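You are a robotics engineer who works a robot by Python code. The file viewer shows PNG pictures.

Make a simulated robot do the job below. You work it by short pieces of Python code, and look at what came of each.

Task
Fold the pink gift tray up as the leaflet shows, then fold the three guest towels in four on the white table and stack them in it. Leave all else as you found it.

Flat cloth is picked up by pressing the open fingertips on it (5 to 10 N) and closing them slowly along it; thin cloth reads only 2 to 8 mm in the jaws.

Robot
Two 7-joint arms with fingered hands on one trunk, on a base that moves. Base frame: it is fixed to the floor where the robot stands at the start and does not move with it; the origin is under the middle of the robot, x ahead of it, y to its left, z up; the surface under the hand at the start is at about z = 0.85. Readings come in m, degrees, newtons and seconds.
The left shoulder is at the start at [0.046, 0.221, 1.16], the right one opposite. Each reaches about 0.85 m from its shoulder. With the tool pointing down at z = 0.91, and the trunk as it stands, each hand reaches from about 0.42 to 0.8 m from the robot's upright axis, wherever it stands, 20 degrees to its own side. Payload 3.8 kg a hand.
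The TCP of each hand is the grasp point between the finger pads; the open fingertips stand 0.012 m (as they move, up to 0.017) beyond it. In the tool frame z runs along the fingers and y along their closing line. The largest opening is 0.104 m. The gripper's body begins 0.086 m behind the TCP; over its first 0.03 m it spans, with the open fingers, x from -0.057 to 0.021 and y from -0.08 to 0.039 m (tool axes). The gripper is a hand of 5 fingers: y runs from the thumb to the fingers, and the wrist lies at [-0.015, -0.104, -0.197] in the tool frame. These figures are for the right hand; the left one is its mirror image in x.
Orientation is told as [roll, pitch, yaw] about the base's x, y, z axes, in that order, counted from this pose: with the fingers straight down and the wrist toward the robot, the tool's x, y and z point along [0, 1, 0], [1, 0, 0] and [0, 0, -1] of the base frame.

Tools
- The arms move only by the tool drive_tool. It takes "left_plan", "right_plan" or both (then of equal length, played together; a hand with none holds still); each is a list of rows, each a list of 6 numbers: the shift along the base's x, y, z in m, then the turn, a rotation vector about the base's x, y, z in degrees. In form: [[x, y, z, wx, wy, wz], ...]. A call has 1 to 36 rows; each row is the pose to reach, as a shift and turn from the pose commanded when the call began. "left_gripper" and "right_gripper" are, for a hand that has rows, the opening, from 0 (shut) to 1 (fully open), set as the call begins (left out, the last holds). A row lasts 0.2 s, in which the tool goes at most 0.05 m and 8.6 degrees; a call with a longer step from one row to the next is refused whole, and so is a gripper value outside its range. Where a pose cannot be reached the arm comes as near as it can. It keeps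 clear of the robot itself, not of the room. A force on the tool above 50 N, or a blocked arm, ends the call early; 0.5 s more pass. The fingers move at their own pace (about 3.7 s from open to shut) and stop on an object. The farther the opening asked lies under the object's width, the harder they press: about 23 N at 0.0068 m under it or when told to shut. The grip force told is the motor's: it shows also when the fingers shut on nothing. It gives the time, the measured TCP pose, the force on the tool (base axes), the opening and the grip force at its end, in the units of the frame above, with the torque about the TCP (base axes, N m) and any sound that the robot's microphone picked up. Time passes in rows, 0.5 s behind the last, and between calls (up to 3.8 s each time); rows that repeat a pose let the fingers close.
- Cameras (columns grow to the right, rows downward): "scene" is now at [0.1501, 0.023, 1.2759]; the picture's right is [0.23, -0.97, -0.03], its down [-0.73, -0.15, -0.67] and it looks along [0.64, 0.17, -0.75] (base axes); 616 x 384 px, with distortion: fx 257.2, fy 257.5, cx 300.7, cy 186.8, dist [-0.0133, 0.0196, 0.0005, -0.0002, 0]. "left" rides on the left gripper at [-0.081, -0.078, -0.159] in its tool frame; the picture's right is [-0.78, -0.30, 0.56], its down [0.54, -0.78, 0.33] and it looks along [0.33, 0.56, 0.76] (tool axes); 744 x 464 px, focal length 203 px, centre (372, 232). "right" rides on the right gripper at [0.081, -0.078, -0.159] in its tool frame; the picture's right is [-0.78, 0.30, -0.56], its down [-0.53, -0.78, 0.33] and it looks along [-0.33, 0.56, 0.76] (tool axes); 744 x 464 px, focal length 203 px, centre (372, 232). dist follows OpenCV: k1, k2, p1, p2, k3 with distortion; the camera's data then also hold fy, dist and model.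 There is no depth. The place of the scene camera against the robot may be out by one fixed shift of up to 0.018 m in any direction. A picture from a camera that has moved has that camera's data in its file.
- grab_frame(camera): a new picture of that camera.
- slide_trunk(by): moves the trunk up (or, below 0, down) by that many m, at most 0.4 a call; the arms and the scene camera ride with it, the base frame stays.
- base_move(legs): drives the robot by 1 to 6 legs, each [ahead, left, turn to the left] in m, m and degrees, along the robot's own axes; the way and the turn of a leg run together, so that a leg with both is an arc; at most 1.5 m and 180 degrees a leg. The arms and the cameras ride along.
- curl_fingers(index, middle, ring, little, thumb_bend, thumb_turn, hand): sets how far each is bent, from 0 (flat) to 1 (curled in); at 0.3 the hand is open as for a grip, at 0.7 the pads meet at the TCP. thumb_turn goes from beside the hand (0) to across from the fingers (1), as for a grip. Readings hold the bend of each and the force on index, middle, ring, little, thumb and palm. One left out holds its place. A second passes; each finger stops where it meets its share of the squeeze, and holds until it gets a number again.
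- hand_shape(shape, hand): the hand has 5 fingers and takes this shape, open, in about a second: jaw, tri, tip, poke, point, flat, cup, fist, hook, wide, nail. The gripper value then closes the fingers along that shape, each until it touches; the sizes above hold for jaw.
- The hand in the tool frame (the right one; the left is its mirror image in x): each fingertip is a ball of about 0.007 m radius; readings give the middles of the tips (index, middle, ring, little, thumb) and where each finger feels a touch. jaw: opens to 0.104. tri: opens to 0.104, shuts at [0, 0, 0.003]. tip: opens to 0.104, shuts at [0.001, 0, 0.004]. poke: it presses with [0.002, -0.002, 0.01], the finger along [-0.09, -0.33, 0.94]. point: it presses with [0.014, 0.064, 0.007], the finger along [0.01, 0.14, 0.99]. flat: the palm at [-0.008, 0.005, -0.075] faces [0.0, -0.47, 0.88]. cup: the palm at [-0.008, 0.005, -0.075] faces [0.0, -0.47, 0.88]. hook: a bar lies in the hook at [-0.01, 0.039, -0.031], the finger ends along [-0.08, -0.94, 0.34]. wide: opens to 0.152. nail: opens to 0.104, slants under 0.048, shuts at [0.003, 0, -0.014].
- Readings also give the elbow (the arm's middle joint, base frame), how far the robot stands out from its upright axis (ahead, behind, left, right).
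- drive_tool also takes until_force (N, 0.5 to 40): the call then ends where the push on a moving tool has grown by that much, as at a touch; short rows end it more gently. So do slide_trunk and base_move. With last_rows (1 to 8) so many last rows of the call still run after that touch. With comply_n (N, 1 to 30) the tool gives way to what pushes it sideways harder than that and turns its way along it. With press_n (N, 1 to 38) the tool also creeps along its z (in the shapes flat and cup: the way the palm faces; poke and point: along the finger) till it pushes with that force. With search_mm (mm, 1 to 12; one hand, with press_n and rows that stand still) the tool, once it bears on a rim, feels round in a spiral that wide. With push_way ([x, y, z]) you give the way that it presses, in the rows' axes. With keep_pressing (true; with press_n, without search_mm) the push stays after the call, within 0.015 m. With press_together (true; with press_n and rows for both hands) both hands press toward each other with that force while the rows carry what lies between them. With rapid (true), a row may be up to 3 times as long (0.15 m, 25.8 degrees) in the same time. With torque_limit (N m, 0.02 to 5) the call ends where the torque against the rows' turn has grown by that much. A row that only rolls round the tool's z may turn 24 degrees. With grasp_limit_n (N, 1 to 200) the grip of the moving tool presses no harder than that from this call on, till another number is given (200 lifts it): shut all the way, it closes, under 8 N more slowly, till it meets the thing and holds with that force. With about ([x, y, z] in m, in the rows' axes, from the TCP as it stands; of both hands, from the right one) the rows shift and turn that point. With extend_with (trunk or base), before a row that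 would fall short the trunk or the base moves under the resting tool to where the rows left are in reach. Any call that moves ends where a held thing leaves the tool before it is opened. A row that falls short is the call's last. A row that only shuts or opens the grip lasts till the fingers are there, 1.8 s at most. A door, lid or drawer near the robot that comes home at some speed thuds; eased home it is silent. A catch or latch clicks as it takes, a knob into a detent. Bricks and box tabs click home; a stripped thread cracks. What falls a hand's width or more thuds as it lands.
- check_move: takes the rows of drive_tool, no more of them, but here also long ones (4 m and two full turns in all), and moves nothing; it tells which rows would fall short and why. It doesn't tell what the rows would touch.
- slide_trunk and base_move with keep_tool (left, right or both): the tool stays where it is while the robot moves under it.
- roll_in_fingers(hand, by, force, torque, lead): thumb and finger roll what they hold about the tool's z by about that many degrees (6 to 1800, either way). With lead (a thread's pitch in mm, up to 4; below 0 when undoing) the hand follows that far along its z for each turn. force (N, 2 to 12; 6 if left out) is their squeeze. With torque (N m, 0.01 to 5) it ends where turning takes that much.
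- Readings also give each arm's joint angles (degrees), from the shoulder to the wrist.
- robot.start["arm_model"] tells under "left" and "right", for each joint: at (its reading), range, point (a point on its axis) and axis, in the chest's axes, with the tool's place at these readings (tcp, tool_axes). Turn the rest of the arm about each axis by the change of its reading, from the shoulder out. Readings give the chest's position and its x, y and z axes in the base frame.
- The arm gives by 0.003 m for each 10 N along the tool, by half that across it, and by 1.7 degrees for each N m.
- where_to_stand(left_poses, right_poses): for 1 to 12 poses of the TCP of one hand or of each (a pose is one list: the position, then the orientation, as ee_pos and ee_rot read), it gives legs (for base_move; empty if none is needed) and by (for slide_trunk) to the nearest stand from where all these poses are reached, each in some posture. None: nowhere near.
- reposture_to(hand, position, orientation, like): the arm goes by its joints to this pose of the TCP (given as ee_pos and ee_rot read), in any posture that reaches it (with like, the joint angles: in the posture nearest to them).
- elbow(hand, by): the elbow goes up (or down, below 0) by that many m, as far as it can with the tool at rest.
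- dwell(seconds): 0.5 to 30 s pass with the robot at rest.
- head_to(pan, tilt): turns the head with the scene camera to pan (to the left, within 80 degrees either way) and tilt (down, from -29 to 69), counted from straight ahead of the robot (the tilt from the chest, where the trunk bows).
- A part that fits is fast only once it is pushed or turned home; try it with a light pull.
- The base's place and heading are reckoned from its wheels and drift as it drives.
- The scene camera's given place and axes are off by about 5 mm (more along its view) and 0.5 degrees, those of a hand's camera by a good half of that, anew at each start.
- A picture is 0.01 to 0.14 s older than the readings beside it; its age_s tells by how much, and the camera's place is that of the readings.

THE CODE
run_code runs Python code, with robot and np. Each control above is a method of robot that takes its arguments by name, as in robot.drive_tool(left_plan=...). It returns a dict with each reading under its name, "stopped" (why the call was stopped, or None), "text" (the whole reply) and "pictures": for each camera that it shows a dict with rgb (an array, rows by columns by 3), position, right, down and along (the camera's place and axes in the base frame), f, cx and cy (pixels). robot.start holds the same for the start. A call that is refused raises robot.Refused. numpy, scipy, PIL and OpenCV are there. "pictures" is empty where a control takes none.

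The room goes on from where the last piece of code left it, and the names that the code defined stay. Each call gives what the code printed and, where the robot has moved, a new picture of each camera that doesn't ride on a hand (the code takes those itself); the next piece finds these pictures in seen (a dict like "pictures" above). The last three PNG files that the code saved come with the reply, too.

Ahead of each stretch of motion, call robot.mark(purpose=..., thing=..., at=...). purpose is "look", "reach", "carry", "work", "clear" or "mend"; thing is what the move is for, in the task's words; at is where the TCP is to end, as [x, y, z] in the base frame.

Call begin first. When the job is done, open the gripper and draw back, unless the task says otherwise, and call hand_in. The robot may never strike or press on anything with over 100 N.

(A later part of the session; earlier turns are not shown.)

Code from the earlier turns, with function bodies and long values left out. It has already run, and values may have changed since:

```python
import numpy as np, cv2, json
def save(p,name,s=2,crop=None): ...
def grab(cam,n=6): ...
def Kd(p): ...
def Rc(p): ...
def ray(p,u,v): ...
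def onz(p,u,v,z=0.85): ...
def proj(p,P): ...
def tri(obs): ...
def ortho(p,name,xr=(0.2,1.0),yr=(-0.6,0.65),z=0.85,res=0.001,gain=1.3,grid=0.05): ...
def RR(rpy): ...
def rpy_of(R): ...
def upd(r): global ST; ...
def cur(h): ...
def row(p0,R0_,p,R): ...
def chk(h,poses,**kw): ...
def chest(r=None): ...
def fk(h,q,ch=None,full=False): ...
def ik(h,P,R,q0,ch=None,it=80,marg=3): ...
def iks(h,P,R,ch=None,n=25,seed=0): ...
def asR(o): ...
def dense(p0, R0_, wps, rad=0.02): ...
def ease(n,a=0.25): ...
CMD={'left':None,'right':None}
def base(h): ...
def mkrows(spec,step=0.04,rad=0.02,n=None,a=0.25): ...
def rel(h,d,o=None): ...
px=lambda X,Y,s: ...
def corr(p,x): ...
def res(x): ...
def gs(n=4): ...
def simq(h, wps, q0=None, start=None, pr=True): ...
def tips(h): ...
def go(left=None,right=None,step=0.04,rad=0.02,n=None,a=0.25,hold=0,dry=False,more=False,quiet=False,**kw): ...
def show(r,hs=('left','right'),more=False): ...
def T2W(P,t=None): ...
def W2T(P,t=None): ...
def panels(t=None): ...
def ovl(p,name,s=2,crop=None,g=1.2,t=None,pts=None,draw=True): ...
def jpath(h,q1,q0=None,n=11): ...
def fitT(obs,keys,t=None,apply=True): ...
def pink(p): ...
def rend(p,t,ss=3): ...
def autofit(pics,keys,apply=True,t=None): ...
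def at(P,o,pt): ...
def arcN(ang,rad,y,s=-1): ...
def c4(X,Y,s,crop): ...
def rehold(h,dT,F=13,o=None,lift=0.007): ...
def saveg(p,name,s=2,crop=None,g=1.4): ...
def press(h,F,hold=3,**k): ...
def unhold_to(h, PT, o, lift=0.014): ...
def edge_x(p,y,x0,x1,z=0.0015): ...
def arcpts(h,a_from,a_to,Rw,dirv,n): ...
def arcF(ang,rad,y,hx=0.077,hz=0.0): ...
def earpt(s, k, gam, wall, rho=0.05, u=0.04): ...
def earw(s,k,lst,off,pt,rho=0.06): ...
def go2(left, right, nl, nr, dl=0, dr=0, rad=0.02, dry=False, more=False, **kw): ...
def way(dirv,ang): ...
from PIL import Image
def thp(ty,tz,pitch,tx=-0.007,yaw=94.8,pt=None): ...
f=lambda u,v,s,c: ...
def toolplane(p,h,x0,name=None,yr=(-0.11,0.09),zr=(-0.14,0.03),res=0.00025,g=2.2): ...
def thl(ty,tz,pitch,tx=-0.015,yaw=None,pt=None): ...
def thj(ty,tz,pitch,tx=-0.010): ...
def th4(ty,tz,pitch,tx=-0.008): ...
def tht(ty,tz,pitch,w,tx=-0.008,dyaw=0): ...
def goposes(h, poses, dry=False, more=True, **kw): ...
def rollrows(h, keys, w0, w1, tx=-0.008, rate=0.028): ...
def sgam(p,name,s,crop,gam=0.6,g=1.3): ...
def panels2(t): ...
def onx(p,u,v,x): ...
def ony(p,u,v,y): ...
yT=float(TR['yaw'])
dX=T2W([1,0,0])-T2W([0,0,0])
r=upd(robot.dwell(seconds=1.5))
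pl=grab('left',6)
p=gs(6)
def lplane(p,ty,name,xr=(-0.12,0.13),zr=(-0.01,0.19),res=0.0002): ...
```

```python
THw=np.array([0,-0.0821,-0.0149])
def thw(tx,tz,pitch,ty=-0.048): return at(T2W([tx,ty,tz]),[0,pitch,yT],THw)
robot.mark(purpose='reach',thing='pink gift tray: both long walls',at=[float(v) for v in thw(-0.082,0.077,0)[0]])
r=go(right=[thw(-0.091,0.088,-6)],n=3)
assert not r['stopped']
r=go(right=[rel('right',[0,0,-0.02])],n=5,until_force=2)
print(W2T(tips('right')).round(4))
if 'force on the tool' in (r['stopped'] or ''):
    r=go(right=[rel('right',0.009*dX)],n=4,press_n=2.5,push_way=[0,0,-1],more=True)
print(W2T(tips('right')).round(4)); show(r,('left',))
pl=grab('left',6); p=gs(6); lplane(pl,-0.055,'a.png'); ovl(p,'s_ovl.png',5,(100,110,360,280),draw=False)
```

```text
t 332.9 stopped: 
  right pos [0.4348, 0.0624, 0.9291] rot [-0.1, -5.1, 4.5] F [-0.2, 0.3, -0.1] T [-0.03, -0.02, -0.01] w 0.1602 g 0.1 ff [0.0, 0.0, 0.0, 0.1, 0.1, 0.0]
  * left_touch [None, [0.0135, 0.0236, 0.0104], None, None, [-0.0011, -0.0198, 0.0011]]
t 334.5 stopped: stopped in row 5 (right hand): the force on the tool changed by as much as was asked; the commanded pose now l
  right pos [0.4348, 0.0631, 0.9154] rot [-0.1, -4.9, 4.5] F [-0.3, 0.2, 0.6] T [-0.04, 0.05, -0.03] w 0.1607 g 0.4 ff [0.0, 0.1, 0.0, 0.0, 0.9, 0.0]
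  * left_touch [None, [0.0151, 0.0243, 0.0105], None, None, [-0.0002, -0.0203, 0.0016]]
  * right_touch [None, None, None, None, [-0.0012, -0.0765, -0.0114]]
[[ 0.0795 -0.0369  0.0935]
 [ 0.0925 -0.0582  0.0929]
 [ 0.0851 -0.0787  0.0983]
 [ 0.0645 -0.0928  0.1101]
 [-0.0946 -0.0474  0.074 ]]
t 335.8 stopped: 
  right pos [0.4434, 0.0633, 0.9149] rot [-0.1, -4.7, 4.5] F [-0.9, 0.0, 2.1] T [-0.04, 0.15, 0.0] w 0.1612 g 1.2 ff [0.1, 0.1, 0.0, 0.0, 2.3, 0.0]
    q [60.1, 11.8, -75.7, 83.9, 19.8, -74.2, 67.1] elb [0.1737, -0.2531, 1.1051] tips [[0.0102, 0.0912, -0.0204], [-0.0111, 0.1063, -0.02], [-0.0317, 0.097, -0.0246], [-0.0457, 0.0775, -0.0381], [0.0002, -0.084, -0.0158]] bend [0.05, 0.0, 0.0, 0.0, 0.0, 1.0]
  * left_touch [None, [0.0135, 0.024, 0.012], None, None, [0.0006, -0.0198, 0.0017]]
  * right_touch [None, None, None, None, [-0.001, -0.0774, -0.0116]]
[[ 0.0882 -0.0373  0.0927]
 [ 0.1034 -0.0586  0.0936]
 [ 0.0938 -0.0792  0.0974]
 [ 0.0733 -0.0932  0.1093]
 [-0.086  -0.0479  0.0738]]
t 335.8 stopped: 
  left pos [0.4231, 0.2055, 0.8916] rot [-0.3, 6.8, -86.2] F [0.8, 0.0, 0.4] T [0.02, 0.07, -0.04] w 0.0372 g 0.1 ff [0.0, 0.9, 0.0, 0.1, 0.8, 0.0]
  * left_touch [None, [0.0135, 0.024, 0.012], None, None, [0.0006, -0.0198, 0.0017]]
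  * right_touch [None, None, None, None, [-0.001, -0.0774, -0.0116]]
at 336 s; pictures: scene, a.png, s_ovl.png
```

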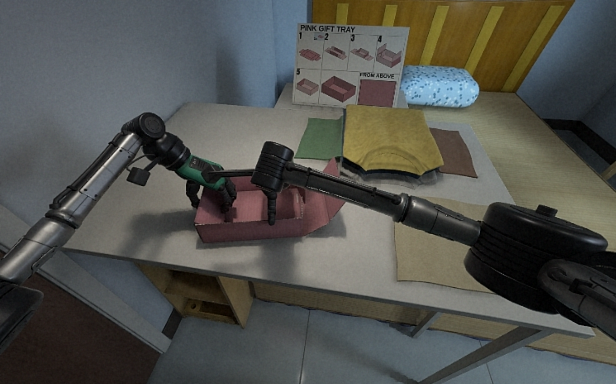

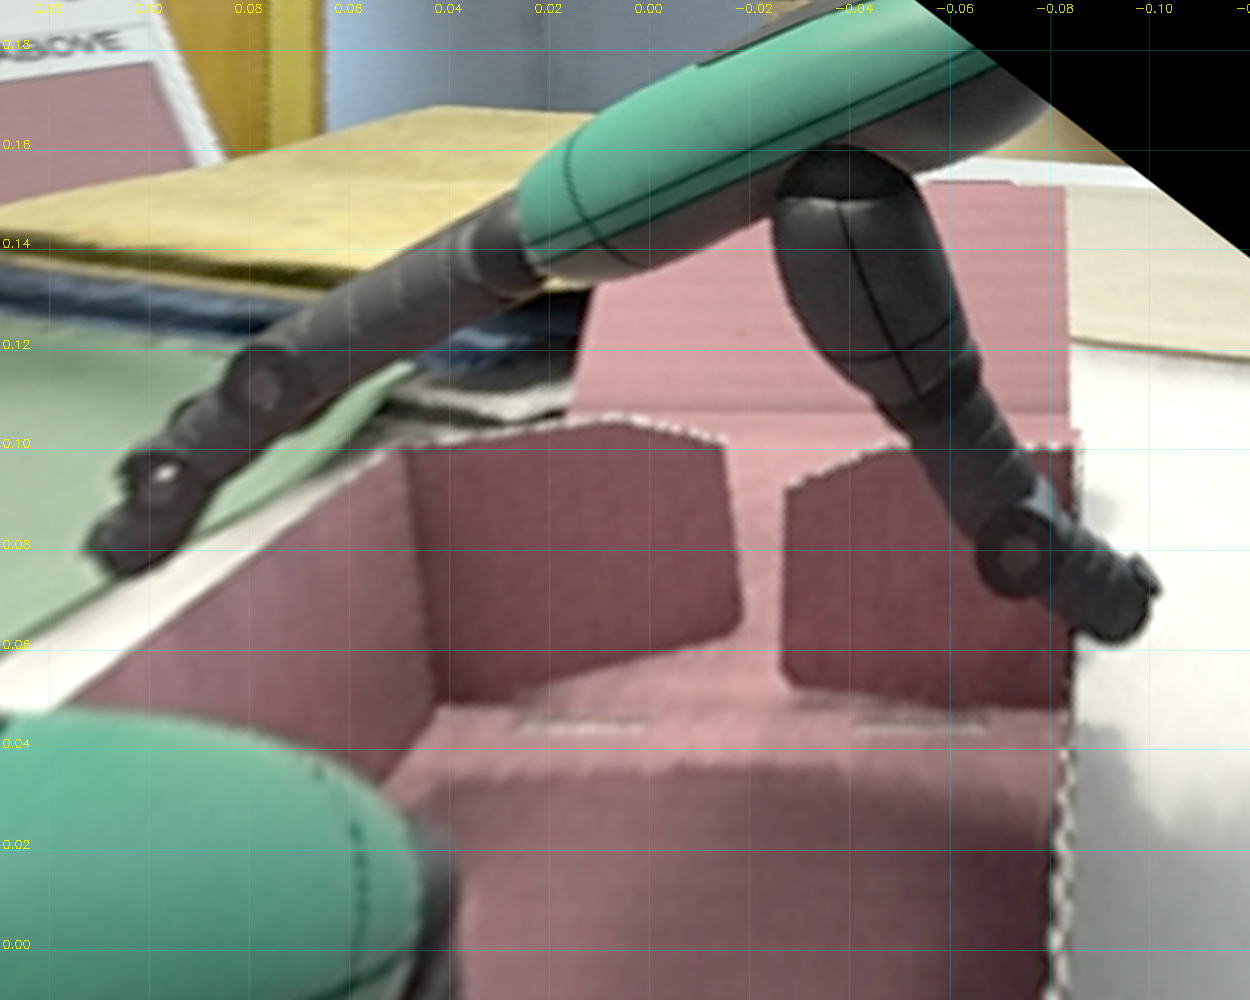

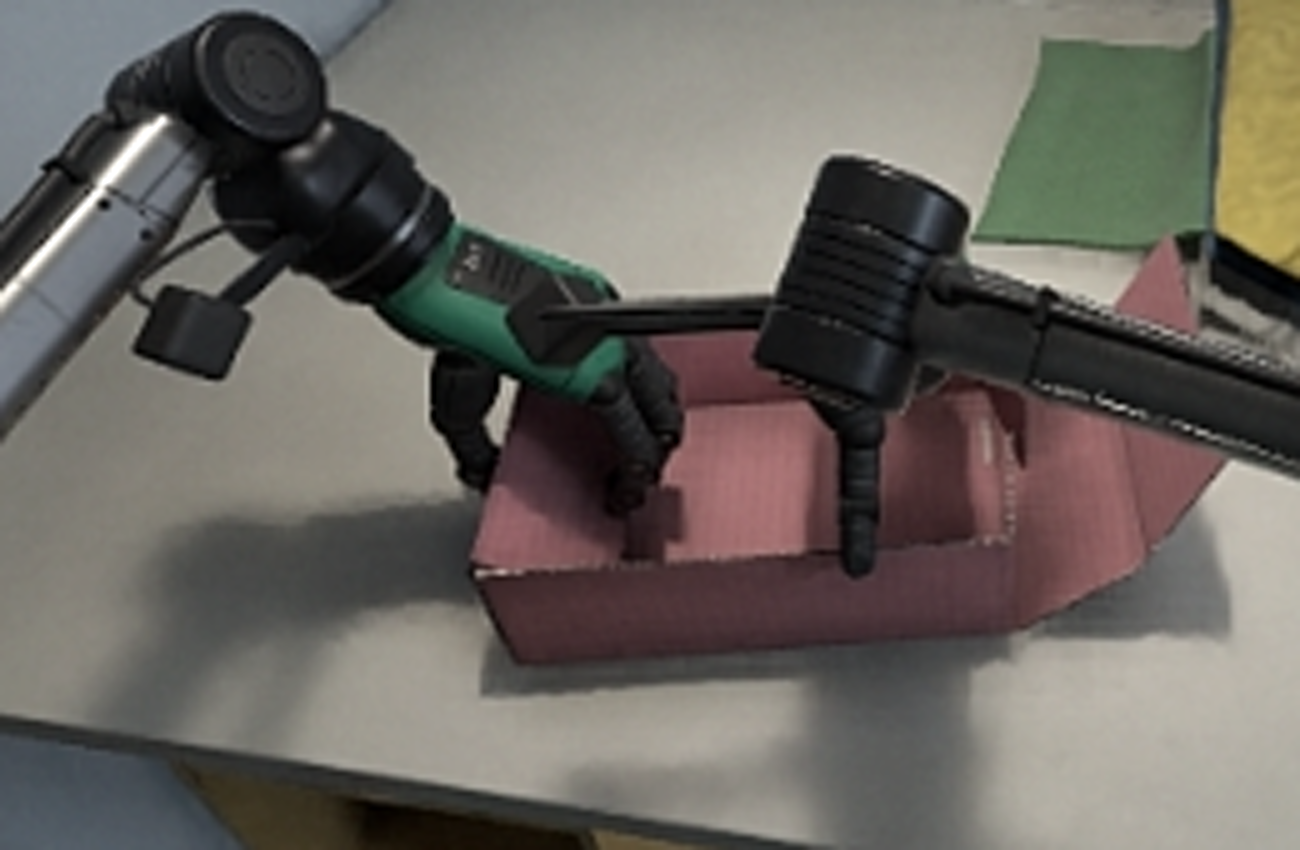

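```python
pc,Rc_=base('right'); Pth=pc+Rc_@THw; rp=rpy_of(Rc_); print(rp)
robot.mark(purpose='work',thing='pink gift tray: both long walls held upright',at=[float(v) for v in at(Pth,[0,rp[1]+5.3,rp[2]],THw)[0]])
r=go(right=[at(Pth,[0,rp[1]+5.3,rp[2]],THw)],n=4)
print(W2T(tips('right')).round(4))
r=upd(robot.curl_fingers(middle=0.15,hand='right')); show(r,('right',),more=True)
print(W2T(tips('right')).round(4))
pl=grab('left',6); p=gs(6); lplane(pl,-0.055,'a.png'); ovl(p,'s_ovl.png',5,(100,110,360,280),draw=False)
```

```text
[ 7.95138670e-16 -6.00000000e+00  4.32411625e+00]
t 337.0 stopped: 
  right pos [0.4426, 0.0636, 0.9074] rot [0.2, 0.5, 4.5] F [-0.7, -0.1, 2.5] T [-0.02, 0.18, 0.01] w 0.1612 g 1.1 ff [0.1, 0.0, 0.0, 0.0, 2.5, 0.0]
  * left_touch [None, [0.0131, 0.0241, 0.0126], None, None, [0.0007, -0.0207, 0.0017]]
  * right_touch [None, None, None, None, [-0.001, -0.0772, -0.0131]]
[[ 0.0896 -0.0371  0.077 ]
 [ 0.1048 -0.0583  0.0764]
 [ 0.0956 -0.079   0.081 ]
 [ 0.0762 -0.0931  0.0947]
 [-0.0856 -0.0476  0.0739]]
t 338.3 stopped: 
  right pos [0.4427, 0.0637, 0.9078] rot [0.2, 0.2, 4.6] F [-0.3, 0.0, 3.3] T [-0.02, 0.1, 0.03] w 0.1612 g 1.6 ff [0.0, 0.9, 0.1, 0.0, 2.4, 0.0]
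    q [60.4, 10.2, -74.1, 79.9, 24.9, -74.5, 63.5] elb [0.1759, -0.245, 1.106] tips [[0.0102, 0.0912, -0.0204], [-0.0113, 0.0999, -0.0138], [-0.0317, 0.097, -0.0246], [-0.0457, 0.0775, -0.0381], [0.0002, -0.084, -0.0158]] bend [0.05, 0.04, 0.0, 0.0, 0.0, 1.0]
  * left_mean force [0.53, 0.03, 0.1]
  * left_touch [None, [0.0143, 0.024, 0.0114], None, None, [0.0005, -0.0203, 0.0022]]
  * right_mean force [-0.28, -0.02, 3.18]
  * right_touch [None, [-0.0105, 0.0928, -0.0128], None, None, [-0.0015, -0.0775, -0.0135]]
[[ 0.0896 -0.0368  0.0779]
 [ 0.0984 -0.0582  0.0712]
 [ 0.0956 -0.0787  0.082 ]
 [ 0.0762 -0.0928  0.0955]
 [-0.0856 -0.0476  0.0739]]
at 338 s; pictures: scene, a.png, s_ovl.png
```

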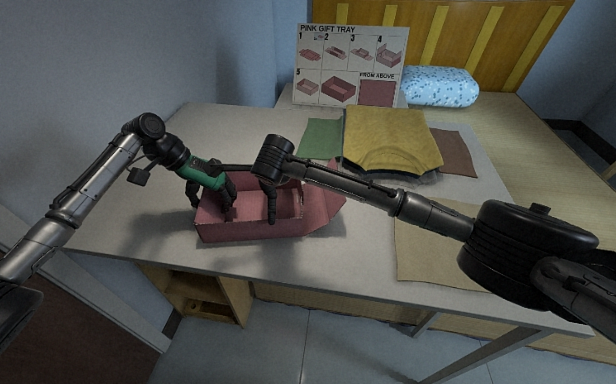

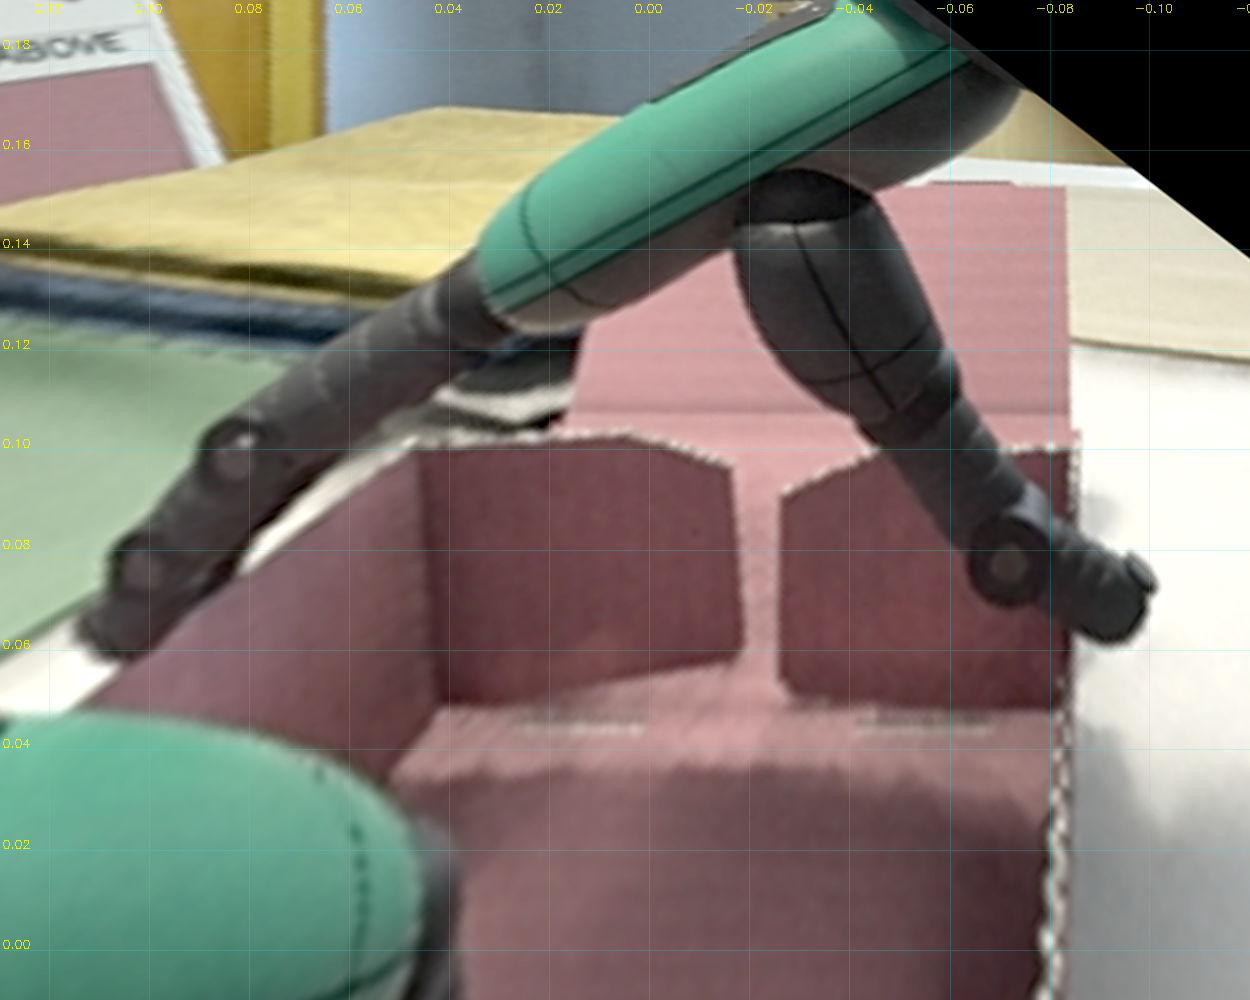

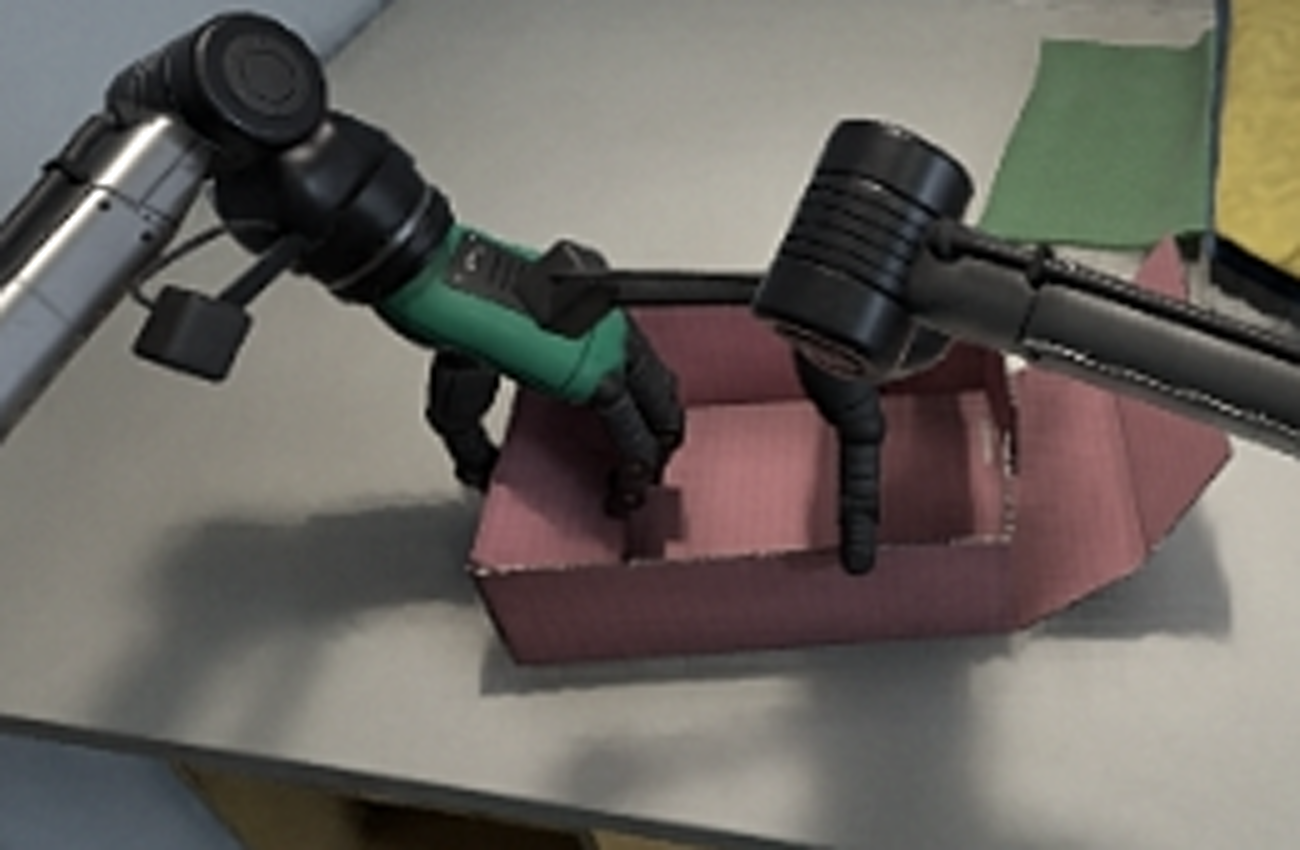

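```python
r=upd(robot.dwell(seconds=1.5)); show(r,more=True)
pl=grab('left',6); lplane(pl,-0.055,'a.png')
print(W2T(tips('right')).round(4)); print(W2T(tips('left')).round(4))
```

```text
t 339.8 stopped: 
  left pos [0.423, 0.2056, 0.8917] rot [-0.3, 6.8, -86.2] F [0.5, 0.1, 0.5] T [0.05, 0.05, -0.03] w 0.0359 g 0.0 ff [0.1, 0.4, 0.0, 0.1, 1.0, 0.0]
    q [41.8, 28.5, -27.2, 72.3, 67.5, -89.8, -69.6] elb [0.112, 0.348, 1.068] tips [[-0.0063, 0.027, 0.0037], [0.0112, 0.0267, 0.0039], [0.0279, 0.0278, -0.0002], [0.0434, 0.0282, -0.0121], [0.0007, -0.0268, 0.0041]] bend [0.55, 0.55, 0.55, 0.56, 0.58, 1.0]
  right pos [0.4428, 0.0637, 0.9079] rot [0.2, 0.2, 4.6] F [-0.2, 0.0, 3.5] T [-0.04, 0.08, 0.02] w 0.1612 g 1.9 ff [0.1, 1.2, 0.0, 0.0, 2.4, 0.0]
    q [60.4, 10.2, -74.1, 79.8, 24.9, -74.5, 63.5] elb [0.1759, -0.245, 1.106] tips [[0.0102, 0.0912, -0.0204], [-0.0107, 0.1001, -0.0128], [-0.0317, 0.097, -0.0246], [-0.0457, 0.0775, -0.0381], [0.0002, -0.084, -0.0158]] bend [0.05, 0.05, 0.0, 0.0, 0.0, 1.0]
  * left_mean force [0.41, 0.0, 0.16]
  * left_touch [None, [0.0145, 0.0239, 0.011], None, None, [-0.0004, -0.0201, 0.0031]]
  * right_mean force [-0.19, 0.07, 3.41]
  * right_touch [None, [-0.0118, 0.093, -0.0126], None, None, [-0.0009, -0.0779, -0.0137]]
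[[ 0.0897 -0.0368  0.078 ]
 [ 0.0987 -0.0576  0.0703]
 [ 0.0957 -0.0787  0.0821]
 [ 0.0763 -0.0928  0.0956]
 [-0.0855 -0.0476  0.074 ]]
[[-0.0171  0.0693  0.0349]
 [ 0.0004  0.0695  0.0346]
 [ 0.0171  0.0677  0.0385]
 [ 0.0326  0.0658  0.0502]
 [-0.0096  0.1227  0.0408]]
at 340 s; pictures: scene, a.png
```

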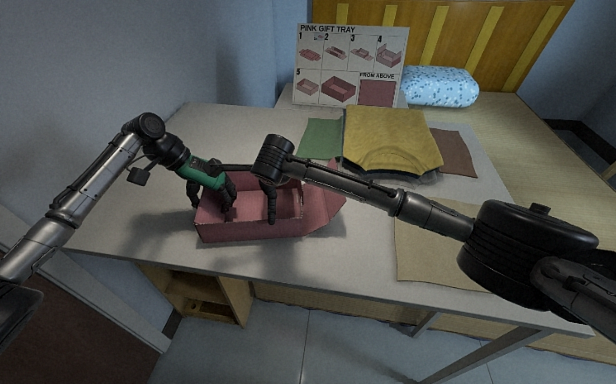

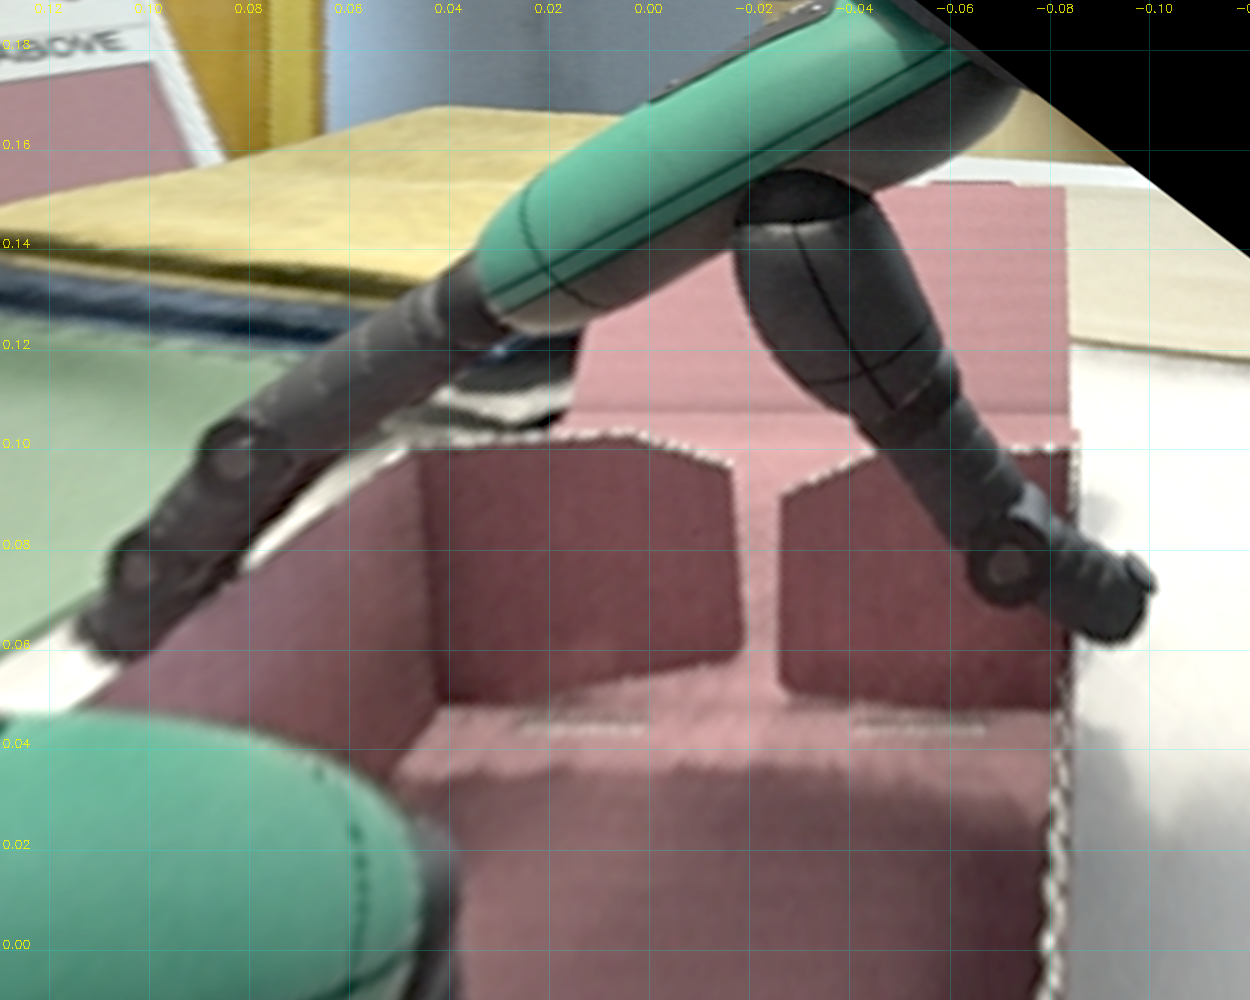

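```python
r=upd(robot.curl_fingers(middle=0.22,hand='right')); show(r,('right',),more=True)
pl=grab('left',6); lplane(pl,-0.055,'a.png')
print(W2T(tips('right')).round(4)); show(r,('left',))
```

```text
t 340.7 stopped: 
  right pos [0.4428, 0.0637, 0.9078] rot [0.2, 0.3, 4.6] F [-0.3, 0.0, 3.4] T [-0.04, 0.1, 0.02] w 0.1612 g 0.9 ff [0.0, 1.0, 0.2, 0.1, 2.3, 0.1]
    q [60.4, 10.2, -74.1, 79.8, 25.0, -74.5, 63.5] elb [0.1759, -0.245, 1.106] tips [[0.0102, 0.0912, -0.0204], [-0.0108, 0.097, -0.0107], [-0.0317, 0.097, -0.0246], [-0.0457, 0.0775, -0.0381], [0.0002, -0.084, -0.0158]] bend [0.05, 0.07, 0.0, 0.0, 0.0, 1.0]
  * left_mean force [0.56, -0.02, 0.02]
  * left_touch [None, [0.0152, 0.0235, 0.0106], None, None, [-0.0006, -0.0198, 0.0027]]
  * right_mean force [-0.21, 0.0, 3.42]
  * right_touch [None, [-0.0109, 0.0883, -0.013], None, None, [-0.0007, -0.0771, -0.0129]]
[[ 0.0897 -0.0368  0.0778]
 [ 0.0956 -0.0578  0.068 ]
 [ 0.0958 -0.0787  0.0818]
 [ 0.0764 -0.0928  0.0953]
 [-0.0854 -0.0476  0.074 ]]
t 340.7 stopped: 
  left pos [0.423, 0.2055, 0.8914] rot [-0.3, 6.7, -86.2] F [0.5, -0.1, -0.2] T [0.05, 0.05, -0.04] w 0.0387 g 0.1 ff [0.1, 0.5, 0.0, 0.0, 0.9, 0.1]
  * left_mean force [0.56, -0.02, 0.02]
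  * left_touch [None, [0.0152, 0.0235, 0.0106], None, None, [-0.0006, -0.0198, 0.0027]]
  * right_mean force [-0.21, 0.0, 3.42]
  * right_touch [None, [-0.0109, 0.0883, -0.013], None, None, [-0.0007, -0.0771, -0.0129]]
at 341 s; pictures: scene, a.png
```

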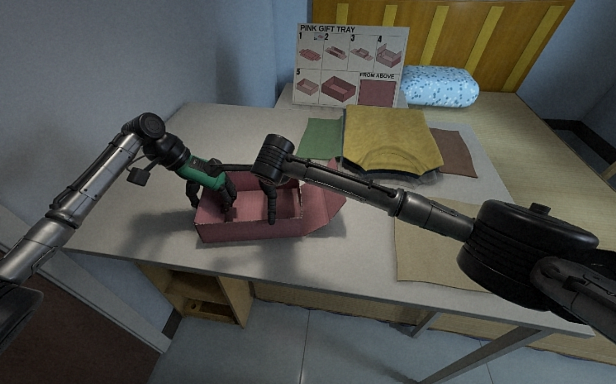

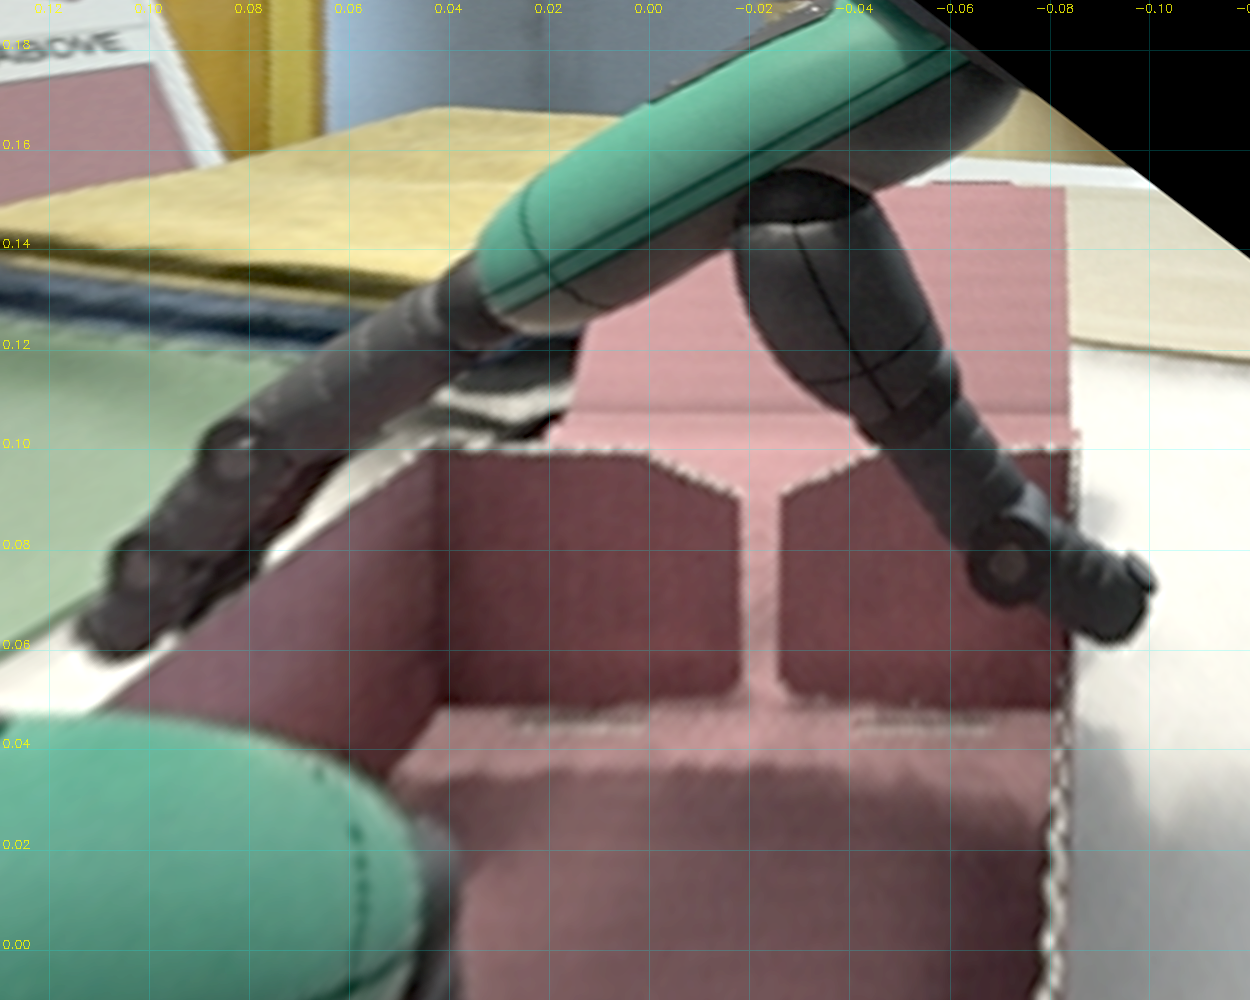

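```python
CMD['left']=None
PS=rollrows('left',[(0,0.1227,0.041,6.8),(3,0.1238,0.037,6.5),(8,0.1232,0.027,5),(9,0.1232,0.027,5)],0.038,0.028,tx=-0.010,rate=0.012)
robot.mark(purpose='work',thing='pink gift tray: left inner wall',at=[float(v) for v in PS[-1][0]])
r=goposes('left',PS,left_gripper=0.26,until_force=10,grasp_limit_n=12)
print(W2T(tips('left')).round(4)); show(r,('right',))
p=gs(4); ovl(p,'s_ovl.png',5,(100,110,360,280),draw=False)
pl=grab('left',4); sgam(pl,'l_full.png',4,(260,130,540,380),0.8,1.3)
pr=grab('right',4); sgam(pr,'c.png',4,(100,60,420,330),0.45,1.1)
```

```text
t 343.7 stopped: 
  left pos [0.4218, 0.2111, 0.8799] rot [0.2, 5.2, -85.6] F [1.0, -0.5, -0.2] T [0.04, 0.04, -0.03] w 0.0268 g 0.8 ff [0.0, 0.0, 0.6, 0.1, 0.4, 0.0]
    q [39.9, 29.0, -26.0, 71.7, 68.5, -87.9, -71.6] elb [0.1049, 0.3508, 1.0632] tips [[-0.0057, 0.0184, 0.0043], [0.0114, 0.0188, 0.0041], [0.0283, 0.0156, -0.0001], [0.0436, 0.0174, -0.0122], [-0.0012, -0.0212, 0.003]] bend [0.61, 0.6, 0.63, 0.64, 0.6, 1.0]
  * left_touch [None, None, [0.028, 0.0111, 0.0025], None, [-0.0008, -0.0137, 0.0018]]
  * right_touch [None, [-0.0105, 0.0884, -0.014], None, None, [-0.0009, -0.0768, -0.0135]]
[[-1.700e-02  8.320e-02  2.390e-02]
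 [ 1.000e-04  8.280e-02  2.420e-02]
 [ 1.700e-02  8.570e-02  2.870e-02]
 [ 3.220e-02  8.280e-02  4.060e-02]
 [-1.260e-02  1.226e-01  2.880e-02]]
t 343.7 stopped: 
  right pos [0.4428, 0.0634, 0.9077] rot [0.2, 0.3, 4.5] F [-0.4, -0.4, 3.4] T [-0.04, 0.12, 0.01] w 0.1612 g 2.2 ff [0.1, 0.9, 0.1, 0.0, 2.6, 0.1]
  * left_touch [None, None, [0.028, 0.0111, 0.0025], None, [-0.0008, -0.0137, 0.0018]]
  * right_touch [None, [-0.0105, 0.0884, -0.014], None, None, [-0.0009, -0.0768, -0.0135]]
at 344 s; pictures: scene, s_ovl.png, l_full.png, c.png
```

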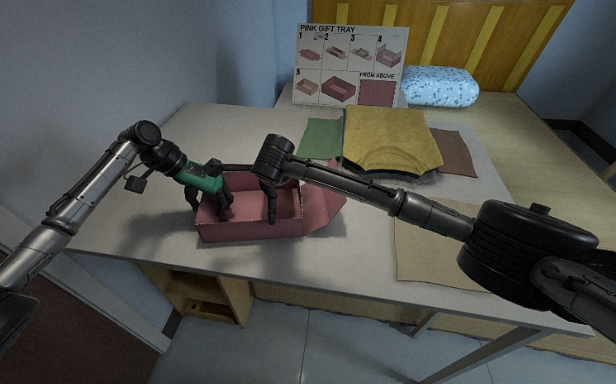

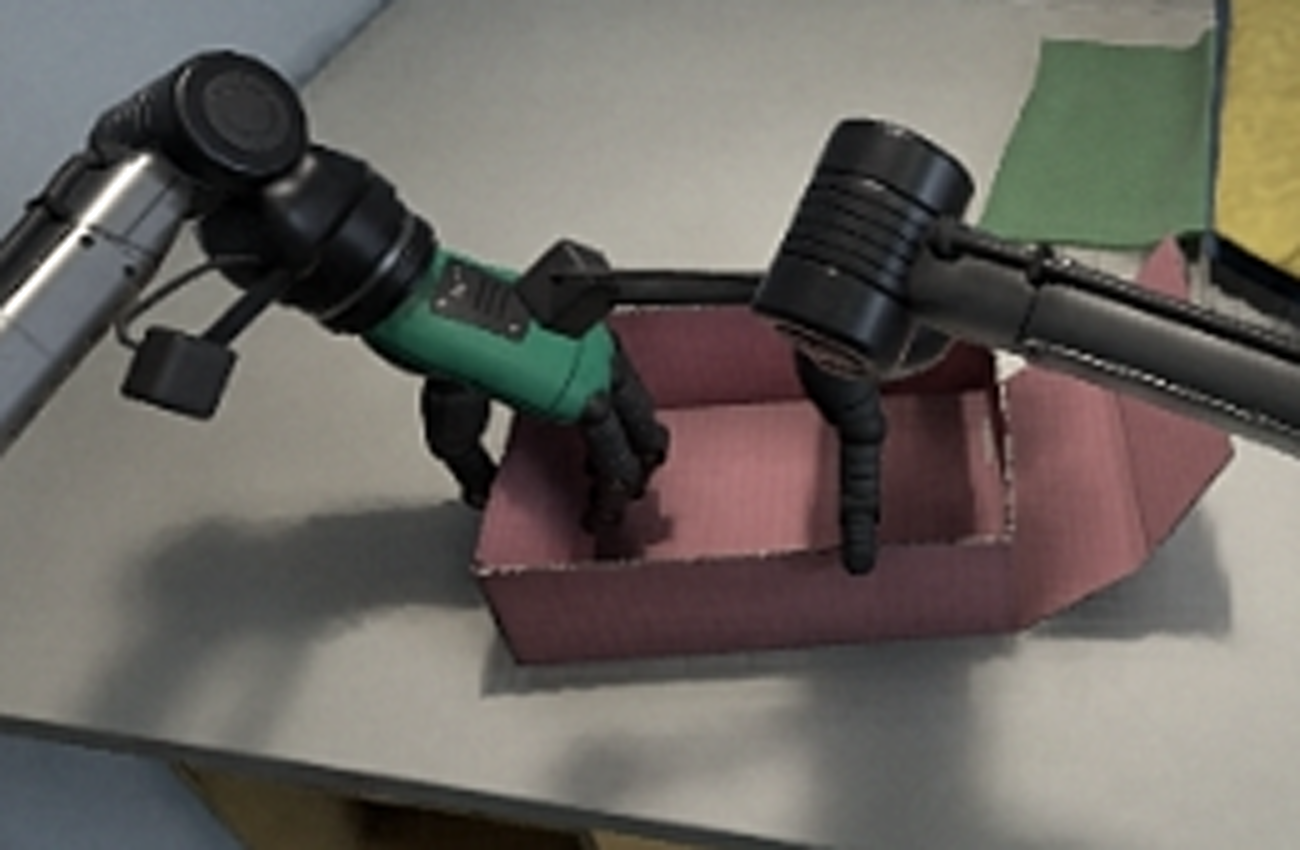

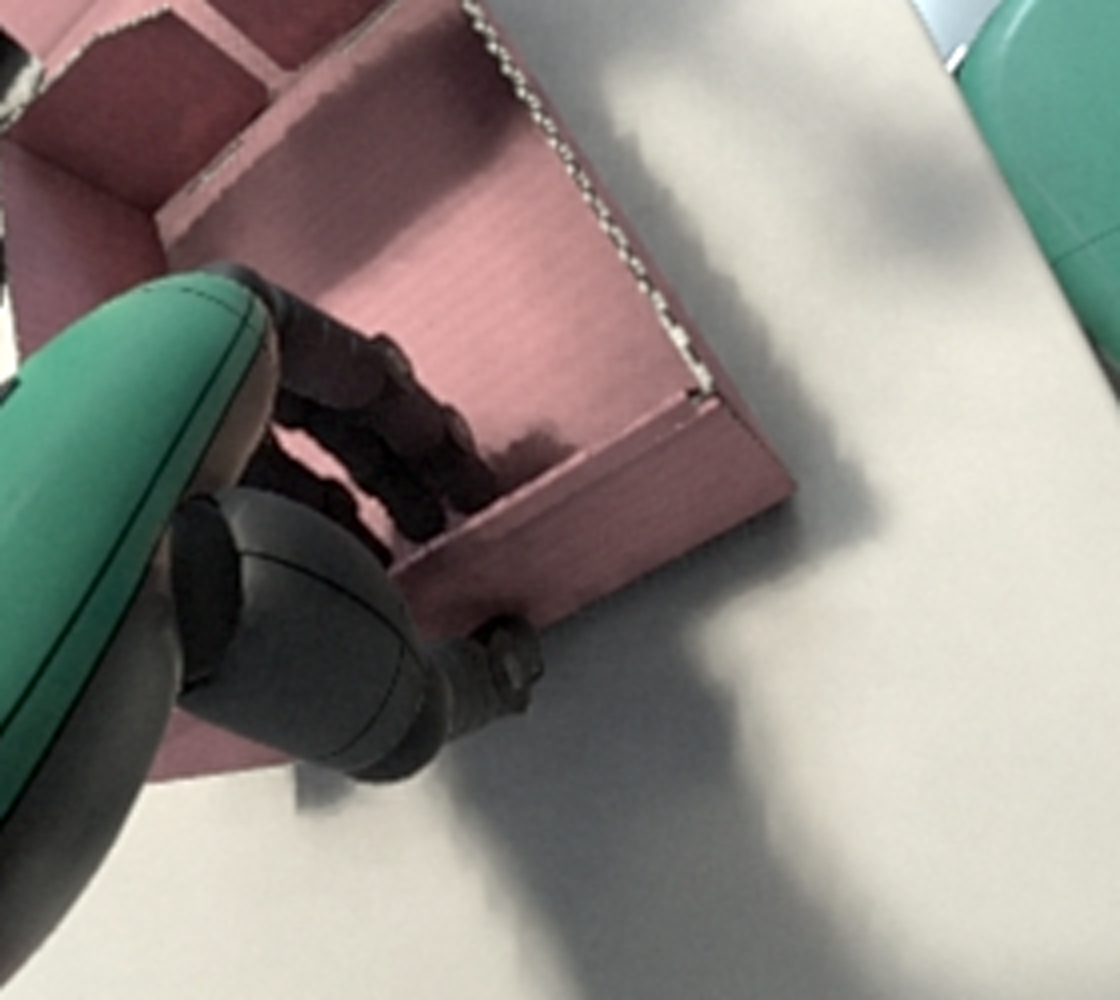

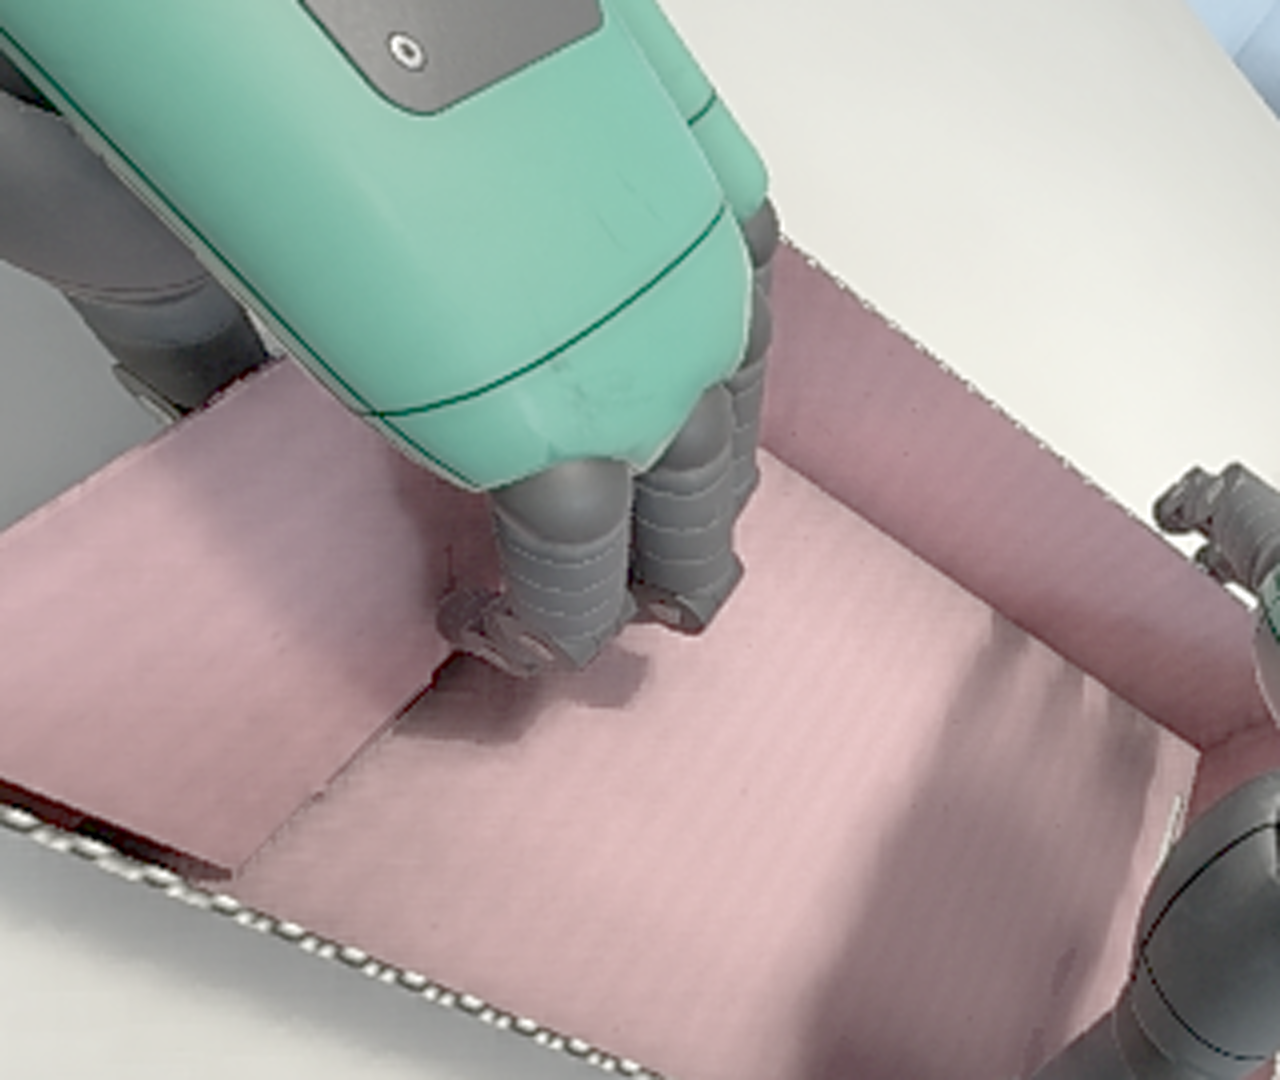

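```python
PS=rollrows('left',[(0,0.1232,0.027,5),(7,0.1228,0.025,1),(12,0.1228,0.025,1)],0.027,0.009,tx=-0.010,rate=0.013)
robot.mark(purpose='work',thing='pink gift tray: left inner wall and tabs',at=[float(v) for v in PS[-1][0]])
r=goposes('left',PS,left_gripper=0.0,until_force=10,grasp_limit_n=11)
print(W2T(tips('left')).round(4)); show(r,('right',))
p=gs(4); ovl(p,'s_ovl.png',5,(100,110,360,280),draw=False)
pl=grab('left',4); sgam(pl,'l_full.png',4,(260,130,540,380),0.8,1.3)
pr=grab('right',4); sgam(pr,'c.png',4,(30,80,350,350),0.45,1.1)
```

```text
t 346.3 stopped: 
  left pos [0.4215, 0.2209, 0.8785] rot [-0.2, 0.9, -85.7] F [0.4, -0.9, -0.3] T [0.1, 0.04, -0.03] w 0.0159 g 11.4 ff [4.1, 1.1, 0.4, 0.1, 6.0, 0.0]
    q [39.2, 29.6, -23.4, 69.2, 72.3, -88.1, -75.5] elb [0.102, 0.3551, 1.063] tips [[-0.0058, 0.0121, 0.0032], [0.0104, 0.0129, 0.0034], [0.0276, 0.0131, 0.0], [0.0428, 0.0112, -0.0119], [-0.0012, -0.01, 0.0007]] bend [0.67, 0.67, 0.67, 0.69, 0.64, 1.0]
  * left_mean force [0.22, -1.06, -0.28]
  * left_touch [[-0.0059, 0.0073, 0.0037], [0.0114, 0.0075, 0.0024], [0.0269, 0.007, 0.0002], None, [-0.0012, -0.0036, 0.0007]]
  * right_mean force [-0.26, -0.16, 3.32]
  * right_touch [None, [-0.0109, 0.0893, -0.0138], None, None, [0.0001, -0.0768, -0.0128]]
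[[-0.0167  0.0989  0.0251]
 [-0.0005  0.0981  0.0249]
 [ 0.0167  0.0979  0.0282]
 [ 0.0319  0.0996  0.0401]
 [-0.0121  0.121   0.028 ]]
t 346.3 stopped: 
  right pos [0.4429, 0.0636, 0.9078] rot [0.2, 0.4, 4.5] F [-0.2, -0.4, 3.4] T [-0.04, 0.13, 0.02] w 0.1612 g 2.0 ff [0.0, 1.0, 0.0, 0.0, 2.6, 0.0]
  * left_mean force [0.22, -1.06, -0.28]
  * left_touch [[-0.0059, 0.0073, 0.0037], [0.0114, 0.0075, 0.0024], [0.0269, 0.007, 0.0002], None, [-0.0012, -0.0036, 0.0007]]
  * right_mean force [-0.26, -0.16, 3.32]
  * right_touch [None, [-0.0109, 0.0893, -0.0138], None, None, [0.0001, -0.0768, -0.0128]]
at 346 s; pictures: scene, s_ovl.png, l_full.png, c.png
```

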